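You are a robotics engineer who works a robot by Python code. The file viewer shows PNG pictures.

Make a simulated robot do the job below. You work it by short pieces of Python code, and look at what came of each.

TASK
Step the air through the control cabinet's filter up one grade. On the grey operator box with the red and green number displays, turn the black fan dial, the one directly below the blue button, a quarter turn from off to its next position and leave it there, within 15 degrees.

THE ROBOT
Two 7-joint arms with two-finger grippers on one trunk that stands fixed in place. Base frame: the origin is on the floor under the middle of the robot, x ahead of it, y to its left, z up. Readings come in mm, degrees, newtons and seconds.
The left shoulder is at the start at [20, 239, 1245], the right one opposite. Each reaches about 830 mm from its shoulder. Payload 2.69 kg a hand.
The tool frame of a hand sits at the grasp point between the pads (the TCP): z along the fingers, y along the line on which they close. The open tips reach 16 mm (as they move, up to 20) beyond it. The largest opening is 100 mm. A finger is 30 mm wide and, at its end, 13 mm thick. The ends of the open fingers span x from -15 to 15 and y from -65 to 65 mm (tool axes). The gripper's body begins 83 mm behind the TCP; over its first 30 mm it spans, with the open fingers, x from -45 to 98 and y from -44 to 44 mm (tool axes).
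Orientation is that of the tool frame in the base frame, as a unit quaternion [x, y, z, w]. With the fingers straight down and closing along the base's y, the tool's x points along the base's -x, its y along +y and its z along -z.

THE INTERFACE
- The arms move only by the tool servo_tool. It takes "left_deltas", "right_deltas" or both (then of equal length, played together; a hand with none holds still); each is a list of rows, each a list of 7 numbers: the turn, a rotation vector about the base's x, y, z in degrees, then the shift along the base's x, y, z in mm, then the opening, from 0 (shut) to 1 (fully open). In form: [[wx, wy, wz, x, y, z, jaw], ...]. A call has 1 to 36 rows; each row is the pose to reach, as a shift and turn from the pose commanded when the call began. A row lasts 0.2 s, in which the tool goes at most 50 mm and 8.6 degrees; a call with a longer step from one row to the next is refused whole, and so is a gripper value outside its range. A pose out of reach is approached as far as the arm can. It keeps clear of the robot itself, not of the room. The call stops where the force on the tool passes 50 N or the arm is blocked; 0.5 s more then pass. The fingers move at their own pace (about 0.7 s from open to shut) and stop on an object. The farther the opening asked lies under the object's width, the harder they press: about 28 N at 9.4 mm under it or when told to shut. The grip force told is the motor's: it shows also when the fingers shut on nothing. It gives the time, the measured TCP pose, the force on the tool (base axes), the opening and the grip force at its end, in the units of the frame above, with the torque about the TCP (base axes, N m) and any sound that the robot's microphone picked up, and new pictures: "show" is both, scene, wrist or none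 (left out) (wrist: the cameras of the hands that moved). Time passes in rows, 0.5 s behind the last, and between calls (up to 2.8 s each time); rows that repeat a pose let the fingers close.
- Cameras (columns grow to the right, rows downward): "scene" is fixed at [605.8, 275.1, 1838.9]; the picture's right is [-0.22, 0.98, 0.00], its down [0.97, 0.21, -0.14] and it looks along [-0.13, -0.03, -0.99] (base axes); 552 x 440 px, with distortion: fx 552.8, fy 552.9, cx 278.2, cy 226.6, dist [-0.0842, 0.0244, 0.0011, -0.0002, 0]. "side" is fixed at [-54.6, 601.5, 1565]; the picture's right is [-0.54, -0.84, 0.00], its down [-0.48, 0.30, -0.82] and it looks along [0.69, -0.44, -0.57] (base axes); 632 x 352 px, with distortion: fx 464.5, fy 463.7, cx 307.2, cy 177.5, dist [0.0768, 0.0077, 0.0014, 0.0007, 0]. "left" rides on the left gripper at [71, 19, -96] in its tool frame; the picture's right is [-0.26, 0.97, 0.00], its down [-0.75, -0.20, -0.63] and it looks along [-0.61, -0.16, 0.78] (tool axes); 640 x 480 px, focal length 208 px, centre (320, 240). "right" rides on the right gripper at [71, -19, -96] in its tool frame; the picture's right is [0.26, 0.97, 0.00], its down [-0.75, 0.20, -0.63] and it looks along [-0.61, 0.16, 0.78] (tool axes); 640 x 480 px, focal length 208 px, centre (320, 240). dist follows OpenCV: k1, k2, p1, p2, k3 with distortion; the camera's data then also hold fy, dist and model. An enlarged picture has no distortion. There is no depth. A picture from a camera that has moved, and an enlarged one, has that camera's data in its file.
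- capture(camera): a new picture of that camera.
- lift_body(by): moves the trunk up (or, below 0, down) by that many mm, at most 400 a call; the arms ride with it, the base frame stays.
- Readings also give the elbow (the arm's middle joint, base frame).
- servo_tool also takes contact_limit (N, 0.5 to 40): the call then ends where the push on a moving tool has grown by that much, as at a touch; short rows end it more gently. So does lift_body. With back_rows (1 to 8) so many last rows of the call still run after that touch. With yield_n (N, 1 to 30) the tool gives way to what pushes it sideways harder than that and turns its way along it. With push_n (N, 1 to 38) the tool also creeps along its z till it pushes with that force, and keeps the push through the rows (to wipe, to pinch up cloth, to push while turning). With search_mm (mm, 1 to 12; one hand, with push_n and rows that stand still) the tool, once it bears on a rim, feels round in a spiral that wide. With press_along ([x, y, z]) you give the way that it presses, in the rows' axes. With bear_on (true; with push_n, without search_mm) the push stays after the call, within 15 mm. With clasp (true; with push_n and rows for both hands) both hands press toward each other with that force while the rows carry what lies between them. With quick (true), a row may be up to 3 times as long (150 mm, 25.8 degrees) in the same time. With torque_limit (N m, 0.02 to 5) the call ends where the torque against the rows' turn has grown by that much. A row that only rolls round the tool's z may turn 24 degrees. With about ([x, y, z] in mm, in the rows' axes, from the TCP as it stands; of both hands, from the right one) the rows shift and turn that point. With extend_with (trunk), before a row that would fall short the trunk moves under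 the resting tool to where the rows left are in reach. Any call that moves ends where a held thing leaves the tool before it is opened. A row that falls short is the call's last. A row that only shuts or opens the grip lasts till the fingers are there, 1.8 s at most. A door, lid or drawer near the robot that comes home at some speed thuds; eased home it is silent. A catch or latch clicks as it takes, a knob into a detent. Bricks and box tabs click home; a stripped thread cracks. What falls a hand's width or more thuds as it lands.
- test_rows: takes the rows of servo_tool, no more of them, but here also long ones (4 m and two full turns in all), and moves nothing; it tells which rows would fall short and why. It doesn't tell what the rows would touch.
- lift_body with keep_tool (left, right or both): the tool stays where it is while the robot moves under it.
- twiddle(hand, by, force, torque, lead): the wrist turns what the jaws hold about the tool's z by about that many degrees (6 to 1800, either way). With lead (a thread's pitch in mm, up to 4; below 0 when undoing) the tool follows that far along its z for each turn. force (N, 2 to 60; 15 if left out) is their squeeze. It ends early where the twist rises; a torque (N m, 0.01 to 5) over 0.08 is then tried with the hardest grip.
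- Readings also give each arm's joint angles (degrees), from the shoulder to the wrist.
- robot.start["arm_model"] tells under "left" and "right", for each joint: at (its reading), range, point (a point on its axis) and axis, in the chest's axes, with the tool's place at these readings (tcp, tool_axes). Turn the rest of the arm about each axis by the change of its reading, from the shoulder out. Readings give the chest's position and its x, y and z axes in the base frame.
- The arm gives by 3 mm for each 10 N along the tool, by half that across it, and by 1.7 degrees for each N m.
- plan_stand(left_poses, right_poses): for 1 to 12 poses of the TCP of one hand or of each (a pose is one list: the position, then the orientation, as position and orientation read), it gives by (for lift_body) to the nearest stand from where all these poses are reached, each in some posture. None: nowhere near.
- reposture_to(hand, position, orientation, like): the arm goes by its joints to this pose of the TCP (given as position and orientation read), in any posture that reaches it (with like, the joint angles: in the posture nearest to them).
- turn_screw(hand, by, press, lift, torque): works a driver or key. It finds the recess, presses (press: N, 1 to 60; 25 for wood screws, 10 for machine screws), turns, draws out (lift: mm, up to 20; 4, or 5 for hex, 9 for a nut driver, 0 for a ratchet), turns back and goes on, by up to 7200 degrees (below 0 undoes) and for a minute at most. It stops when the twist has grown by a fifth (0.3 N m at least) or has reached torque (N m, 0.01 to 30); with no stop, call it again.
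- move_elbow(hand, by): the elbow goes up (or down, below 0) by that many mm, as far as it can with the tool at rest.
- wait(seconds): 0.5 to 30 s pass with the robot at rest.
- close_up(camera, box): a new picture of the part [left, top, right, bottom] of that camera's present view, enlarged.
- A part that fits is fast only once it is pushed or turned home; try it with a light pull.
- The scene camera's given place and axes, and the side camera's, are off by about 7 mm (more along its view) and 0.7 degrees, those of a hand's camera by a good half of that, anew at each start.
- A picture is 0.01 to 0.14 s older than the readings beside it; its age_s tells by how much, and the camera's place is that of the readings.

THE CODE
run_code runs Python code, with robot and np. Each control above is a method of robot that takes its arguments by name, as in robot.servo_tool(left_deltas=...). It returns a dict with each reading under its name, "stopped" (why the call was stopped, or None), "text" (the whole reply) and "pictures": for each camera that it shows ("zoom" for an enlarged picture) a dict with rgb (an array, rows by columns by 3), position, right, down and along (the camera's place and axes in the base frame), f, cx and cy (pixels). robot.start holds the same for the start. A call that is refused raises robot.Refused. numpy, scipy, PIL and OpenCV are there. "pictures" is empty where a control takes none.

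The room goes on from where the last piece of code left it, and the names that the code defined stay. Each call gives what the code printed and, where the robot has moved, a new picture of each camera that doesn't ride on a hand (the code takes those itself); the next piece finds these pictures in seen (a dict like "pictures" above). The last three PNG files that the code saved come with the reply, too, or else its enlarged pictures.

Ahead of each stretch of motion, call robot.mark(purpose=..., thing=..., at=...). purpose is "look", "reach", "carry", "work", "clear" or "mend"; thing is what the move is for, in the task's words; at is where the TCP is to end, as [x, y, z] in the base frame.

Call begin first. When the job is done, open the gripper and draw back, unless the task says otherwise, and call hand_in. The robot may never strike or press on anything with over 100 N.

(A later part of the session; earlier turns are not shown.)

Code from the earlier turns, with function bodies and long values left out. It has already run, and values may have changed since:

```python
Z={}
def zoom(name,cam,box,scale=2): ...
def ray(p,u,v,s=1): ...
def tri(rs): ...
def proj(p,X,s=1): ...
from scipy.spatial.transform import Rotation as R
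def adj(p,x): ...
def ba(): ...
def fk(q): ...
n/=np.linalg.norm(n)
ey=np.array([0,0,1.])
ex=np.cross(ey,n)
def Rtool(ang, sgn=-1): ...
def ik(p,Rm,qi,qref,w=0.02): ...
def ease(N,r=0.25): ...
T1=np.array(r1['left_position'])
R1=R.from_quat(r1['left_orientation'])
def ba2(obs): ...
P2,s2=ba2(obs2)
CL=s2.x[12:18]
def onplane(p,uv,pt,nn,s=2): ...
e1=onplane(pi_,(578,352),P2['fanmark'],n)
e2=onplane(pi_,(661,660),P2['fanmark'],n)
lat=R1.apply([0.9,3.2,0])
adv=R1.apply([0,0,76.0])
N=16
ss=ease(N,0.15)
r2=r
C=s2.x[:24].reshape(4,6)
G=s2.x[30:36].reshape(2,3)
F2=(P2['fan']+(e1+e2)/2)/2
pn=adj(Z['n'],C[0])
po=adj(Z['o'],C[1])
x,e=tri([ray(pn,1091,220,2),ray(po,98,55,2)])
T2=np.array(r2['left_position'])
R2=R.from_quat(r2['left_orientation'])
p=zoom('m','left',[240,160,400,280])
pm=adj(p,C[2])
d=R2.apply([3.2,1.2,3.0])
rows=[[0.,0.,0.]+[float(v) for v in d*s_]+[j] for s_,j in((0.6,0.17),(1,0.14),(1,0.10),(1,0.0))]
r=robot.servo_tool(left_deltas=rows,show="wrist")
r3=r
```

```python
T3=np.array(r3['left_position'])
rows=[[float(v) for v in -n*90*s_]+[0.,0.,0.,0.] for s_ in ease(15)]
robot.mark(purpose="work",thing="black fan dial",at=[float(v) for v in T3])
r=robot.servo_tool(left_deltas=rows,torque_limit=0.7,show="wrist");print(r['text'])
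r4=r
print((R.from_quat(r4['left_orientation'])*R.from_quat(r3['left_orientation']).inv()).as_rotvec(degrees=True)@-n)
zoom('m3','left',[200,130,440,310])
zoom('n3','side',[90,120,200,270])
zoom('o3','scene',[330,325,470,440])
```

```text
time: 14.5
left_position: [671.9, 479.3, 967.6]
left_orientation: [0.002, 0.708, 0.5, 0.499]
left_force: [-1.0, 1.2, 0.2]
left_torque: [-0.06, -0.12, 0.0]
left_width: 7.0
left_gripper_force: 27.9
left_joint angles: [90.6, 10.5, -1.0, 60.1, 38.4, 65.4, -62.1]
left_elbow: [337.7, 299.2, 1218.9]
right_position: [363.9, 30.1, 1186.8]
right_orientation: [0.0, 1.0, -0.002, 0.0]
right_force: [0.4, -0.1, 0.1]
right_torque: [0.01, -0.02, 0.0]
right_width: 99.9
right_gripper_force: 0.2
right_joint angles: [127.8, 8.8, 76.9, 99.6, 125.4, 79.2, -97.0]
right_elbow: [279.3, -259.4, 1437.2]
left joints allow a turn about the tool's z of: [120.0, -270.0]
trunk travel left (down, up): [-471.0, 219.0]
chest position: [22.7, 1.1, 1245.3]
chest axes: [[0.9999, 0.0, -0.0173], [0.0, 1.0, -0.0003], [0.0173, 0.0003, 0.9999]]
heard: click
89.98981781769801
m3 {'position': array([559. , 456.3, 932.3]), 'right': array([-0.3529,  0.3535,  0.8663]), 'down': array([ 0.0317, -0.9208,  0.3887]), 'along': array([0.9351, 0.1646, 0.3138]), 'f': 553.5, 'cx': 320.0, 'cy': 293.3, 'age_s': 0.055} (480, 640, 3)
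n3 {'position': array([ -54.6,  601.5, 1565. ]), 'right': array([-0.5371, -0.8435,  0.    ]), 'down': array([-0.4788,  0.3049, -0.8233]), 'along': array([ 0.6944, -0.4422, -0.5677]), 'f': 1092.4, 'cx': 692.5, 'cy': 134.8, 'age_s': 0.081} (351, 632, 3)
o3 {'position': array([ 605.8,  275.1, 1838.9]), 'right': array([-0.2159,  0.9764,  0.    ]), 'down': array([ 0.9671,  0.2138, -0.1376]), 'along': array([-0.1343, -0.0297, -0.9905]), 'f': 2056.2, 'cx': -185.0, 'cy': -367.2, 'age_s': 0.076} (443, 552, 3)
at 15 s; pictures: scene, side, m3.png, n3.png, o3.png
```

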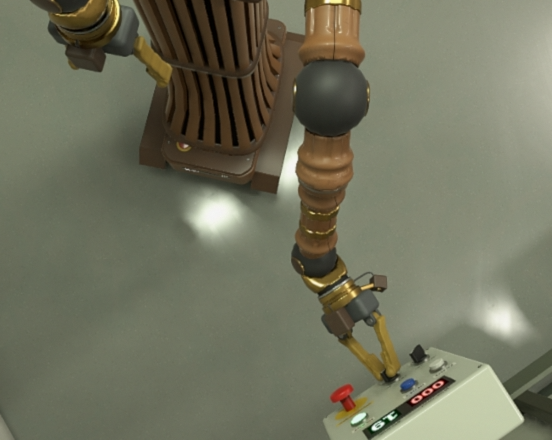

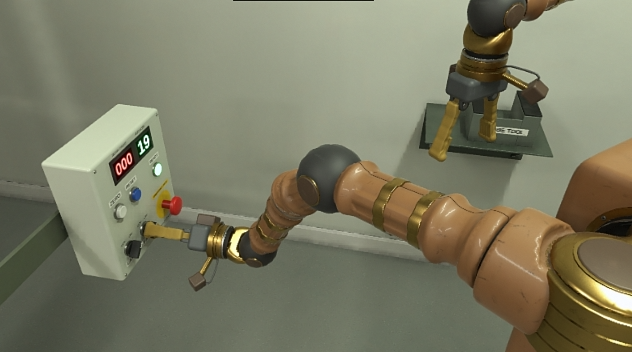

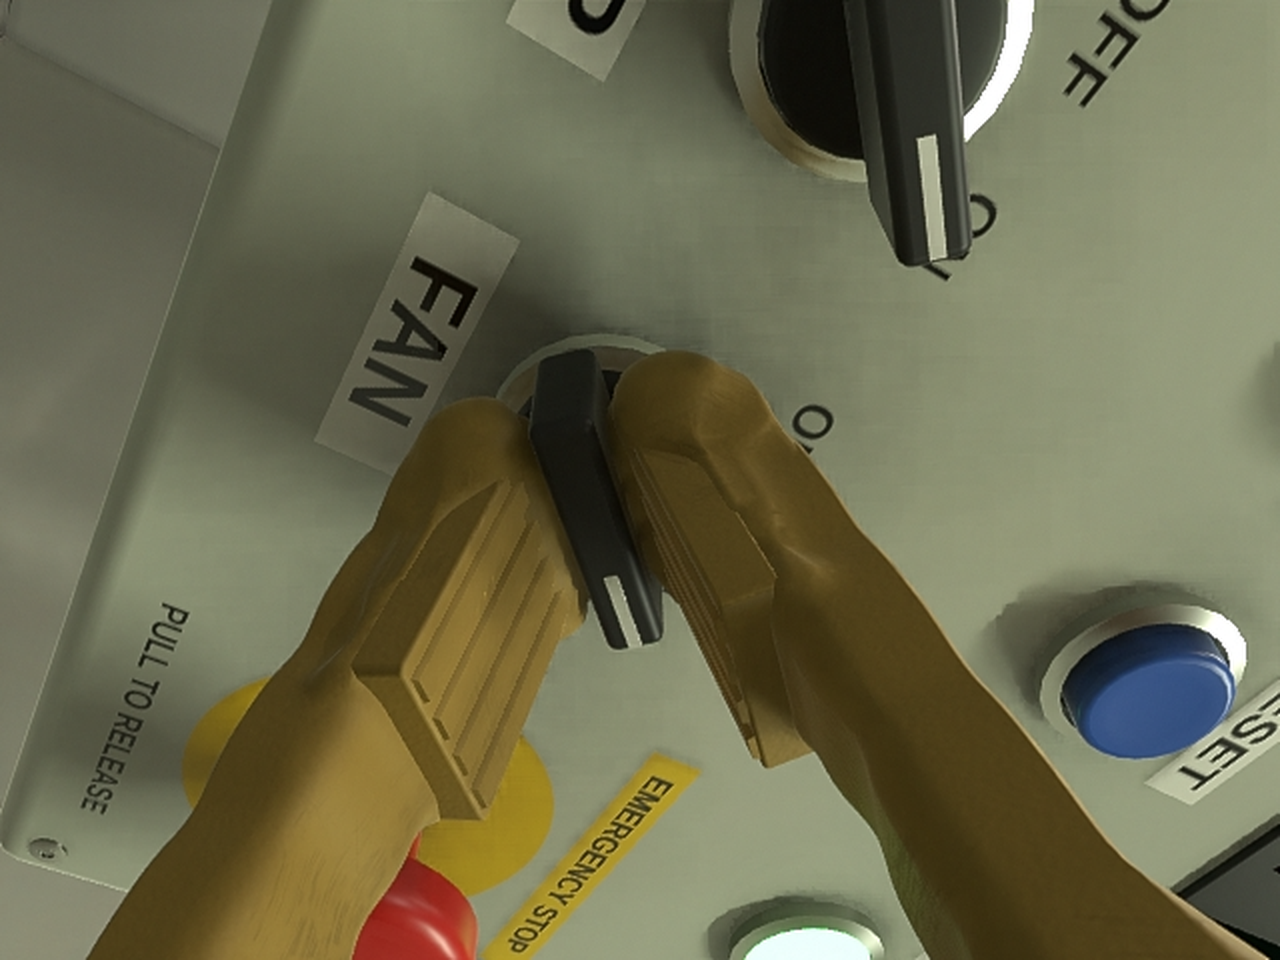

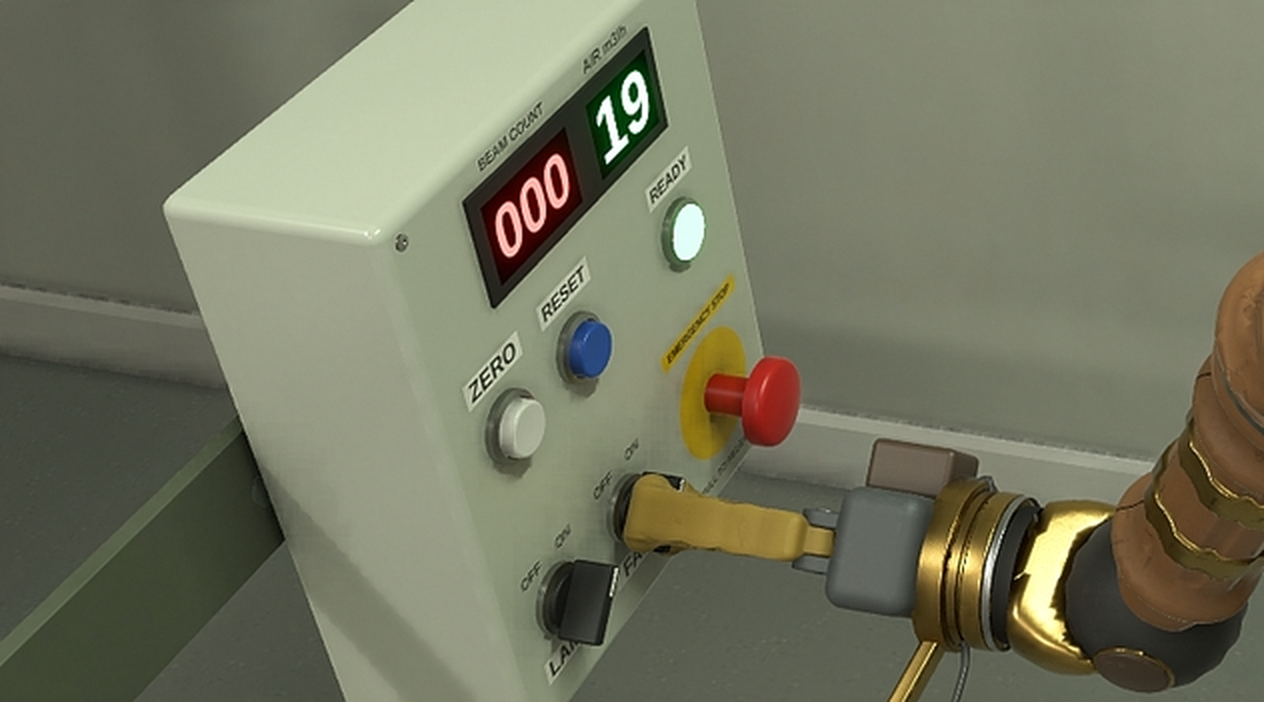

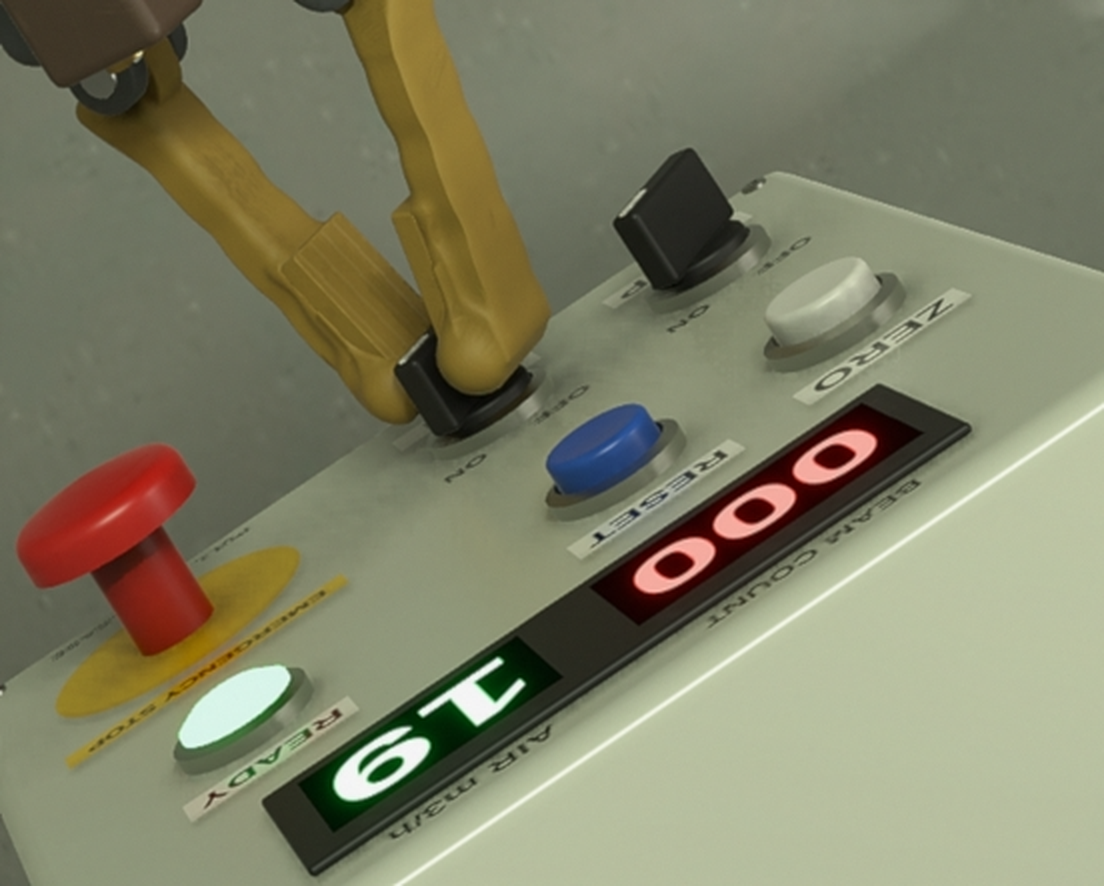

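```python
T4=np.array(r4['left_position'])
rows=[[0.]*6+[0.2]]
for s_ in ease(10,0.35):
    dd=130*s_
    rows.append([0.,0.,0.]+[float(v) for v in n*dd]+[float(0.2+0.8*np.clip((dd-45)/70,0,1))])
robot.mark(purpose="clear",thing="black fan dial",at=[float(v) for v in T4+130*n])
r=robot.servo_tool(left_deltas=rows,show="wrist");print(r['text'])
zoom('m4','left',[270,100,390,190])
zoom('n4','side',[90,120,200,270])
zoom('o4','scene',[365,335,457,408])
```

```text
time: 18.9
left_position: [579.9, 386.2, 968.5]
left_orientation: [0.001, 0.708, 0.498, 0.501]
left_force: [0.2, 0.8, 0.0]
left_torque: [0.02, -0.01, 0.0]
left_width: 100.1
left_gripper_force: 0.1
left_joint angles: [99.0, 4.0, 3.9, 90.4, 41.3, 87.0, -53.2]
left_elbow: [342.4, 259.0, 1264.5]
right_position: [364.0, 29.8, 1186.8]
right_orientation: [0.0, 1.0, -0.002, 0.0]
right_force: [-0.6, 0.6, -0.2]
right_torque: [0.03, -0.03, 0.02]
right_width: 99.9
right_gripper_force: 0.1
right_joint angles: [127.9, 8.8, 77.0, 99.6, 125.5, 79.3, -97.1]
right_elbow: [279.3, -259.4, 1437.2]
left joints allow a turn about the tool's z of: [130.0, -310.0]
trunk travel left (down, up): [-471.0, 219.0]
chest position: [21.2, 0.5, 1242.3]
chest axes: [[0.9998, 0.0, -0.0174], [0.0, 1.0, 0.0], [0.0174, 0.0, 0.9998]]
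m4 {'position': array([466.7, 362.5, 931.3]), 'right': array([-0.3513,  0.3566,  0.8657]), 'down': array([ 0.027 , -0.9204,  0.3901]), 'along': array([0.9359, 0.1604, 0.3137]), 'f': 1106.9, 'cx': 266.7, 'cy': 746.7, 'age_s': 0.048} (480, 640, 3)
n4 {'position': array([ -54.6,  601.5, 1565. ]), 'right': array([-0.5371, -0.8435,  0.    ]), 'down': array([-0.4788,  0.3049, -0.8233]), 'along': array([ 0.6944, -0.4422, -0.5677]), 'f': 1092.4, 'cx': 692.5, 'cy': 134.8, 'age_s': 0.068} (351, 632, 3)
o4 {'position': array([ 605.8,  275.1, 1838.9]), 'right': array([-0.2159,  0.9764,  0.    ]), 'down': array([ 0.9671,  0.2138, -0.1376]), 'along': array([-0.1343, -0.0297, -0.9905]), 'f': 3226.0, 'cx': -509.3, 'cy': -634.0, 'age_s': 0.083} (443, 552, 3)
at 20 s; pictures: scene, side, m4.png, n4.png, o4.png
```

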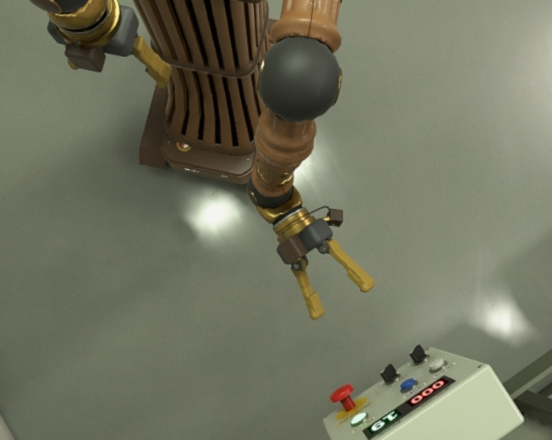

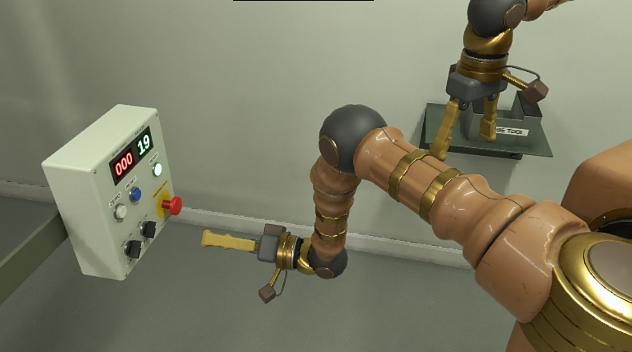

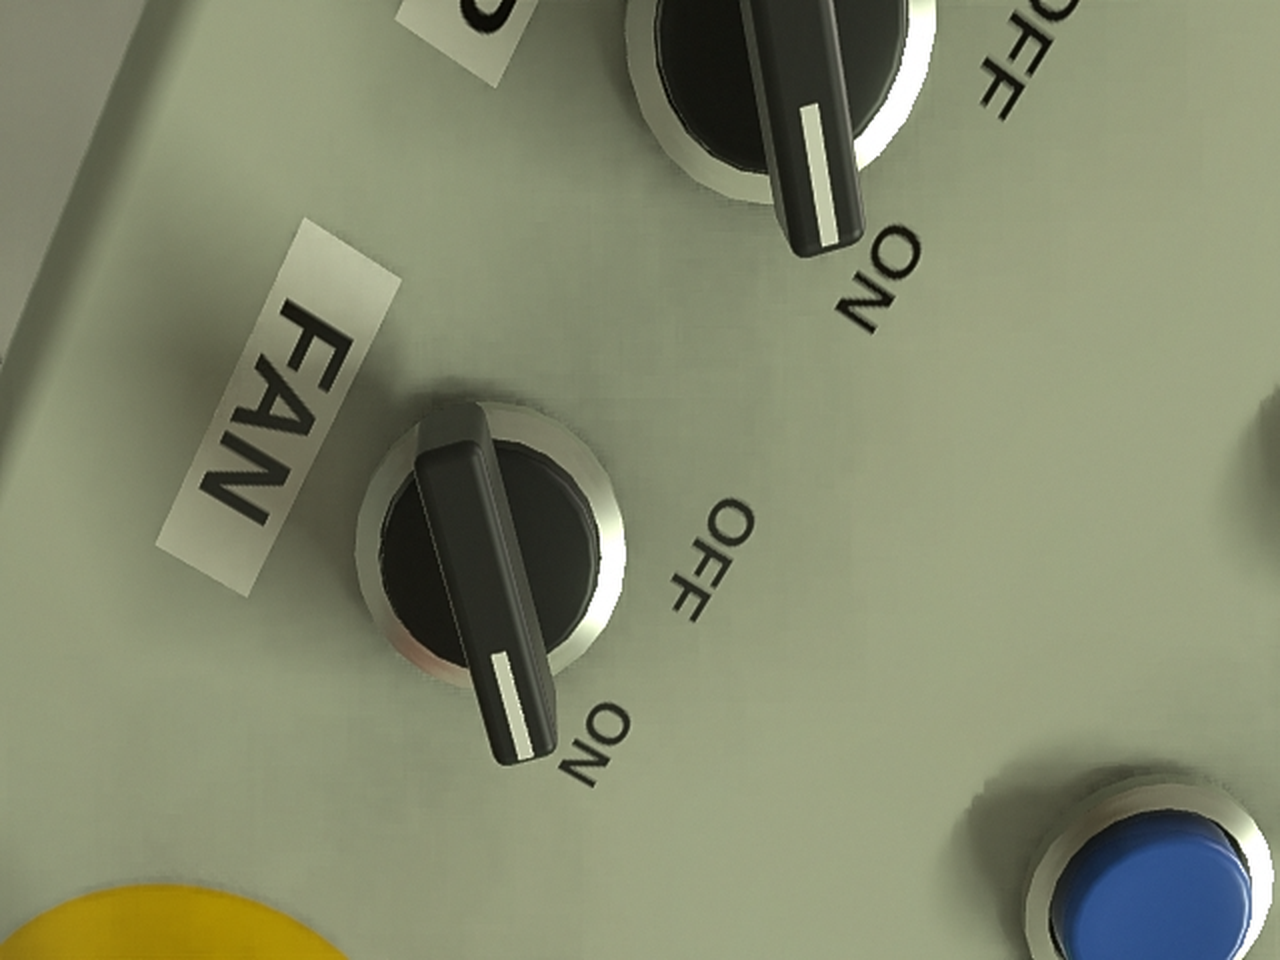

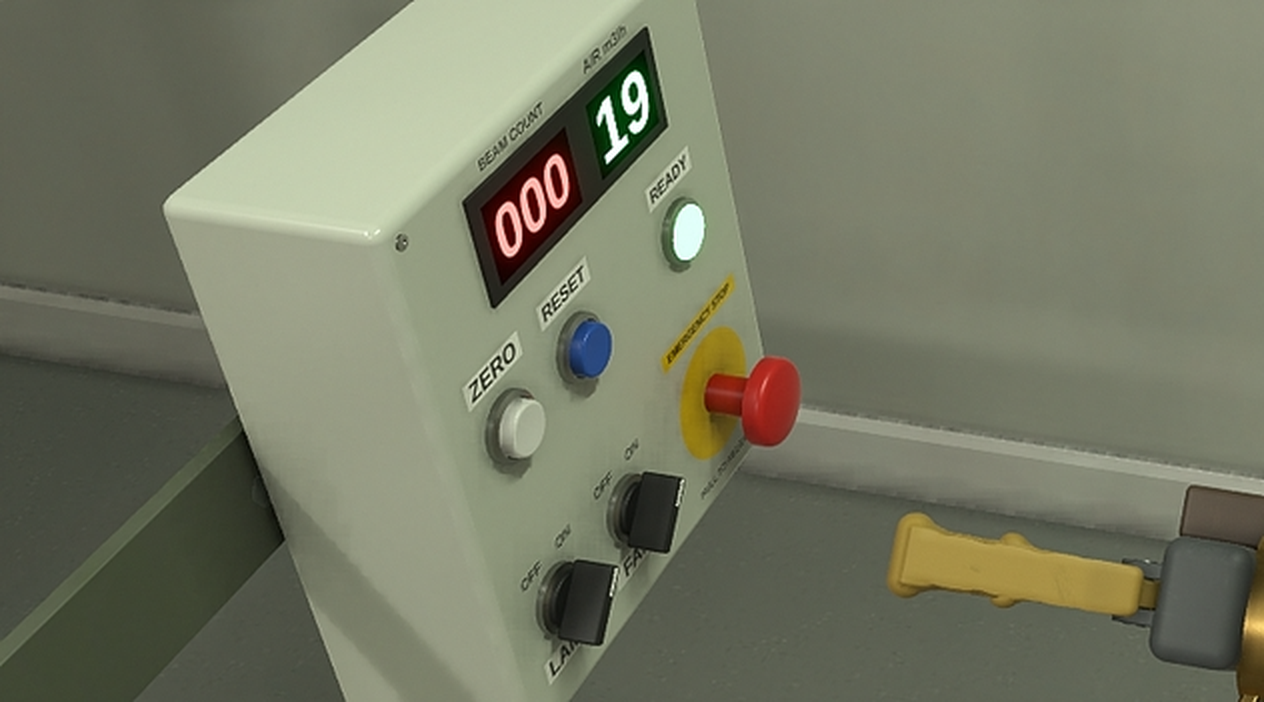

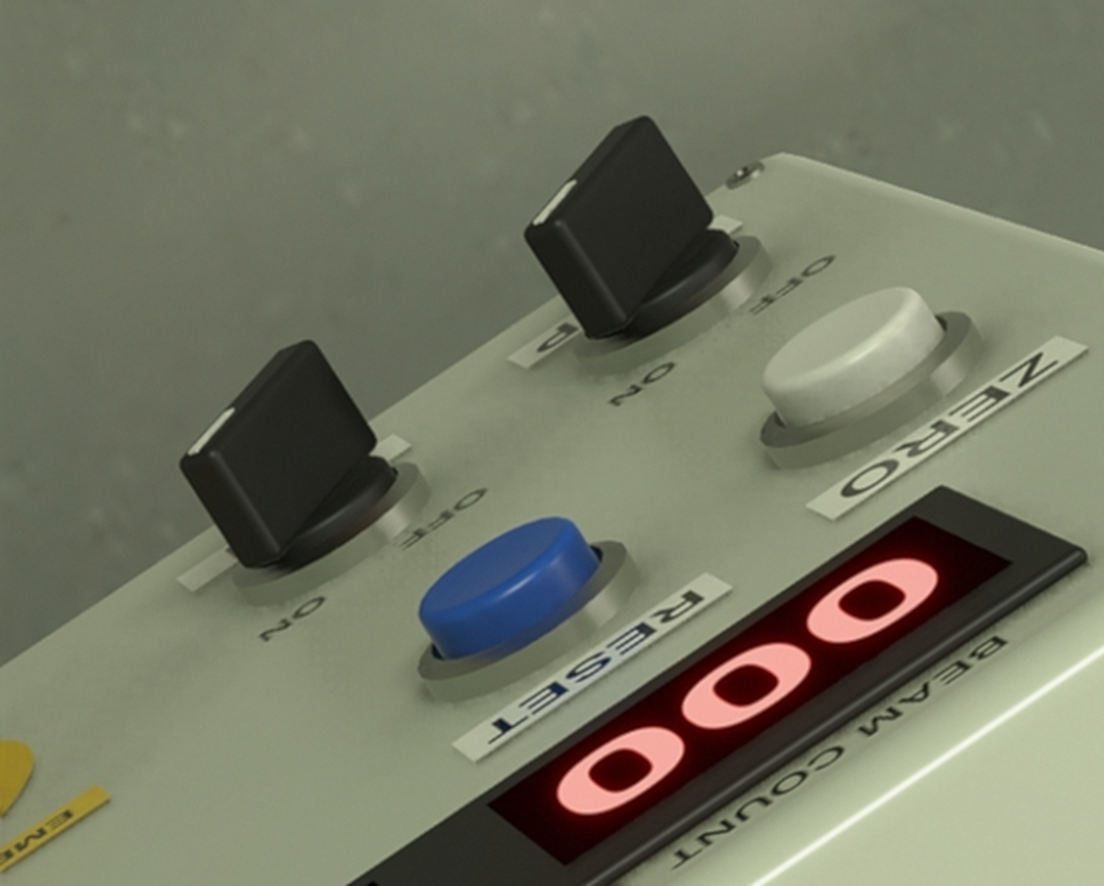

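```python
pp=adj(Z['m4'],CL)
a1=onplane(pp,(447,451),F2,n);a2=onplane(pp,(527,759),F2,n)
ang=np.degrees(np.arctan2((a2-a1)@ex,(a2-a1)@ey));print(ang,ang+44.42)
```

```text
45.669905117106794 90.0899051171068
at 20 s; pictures: none, as the robot has not moved
```

Request:
hand_in()

```text
Handed in.
```

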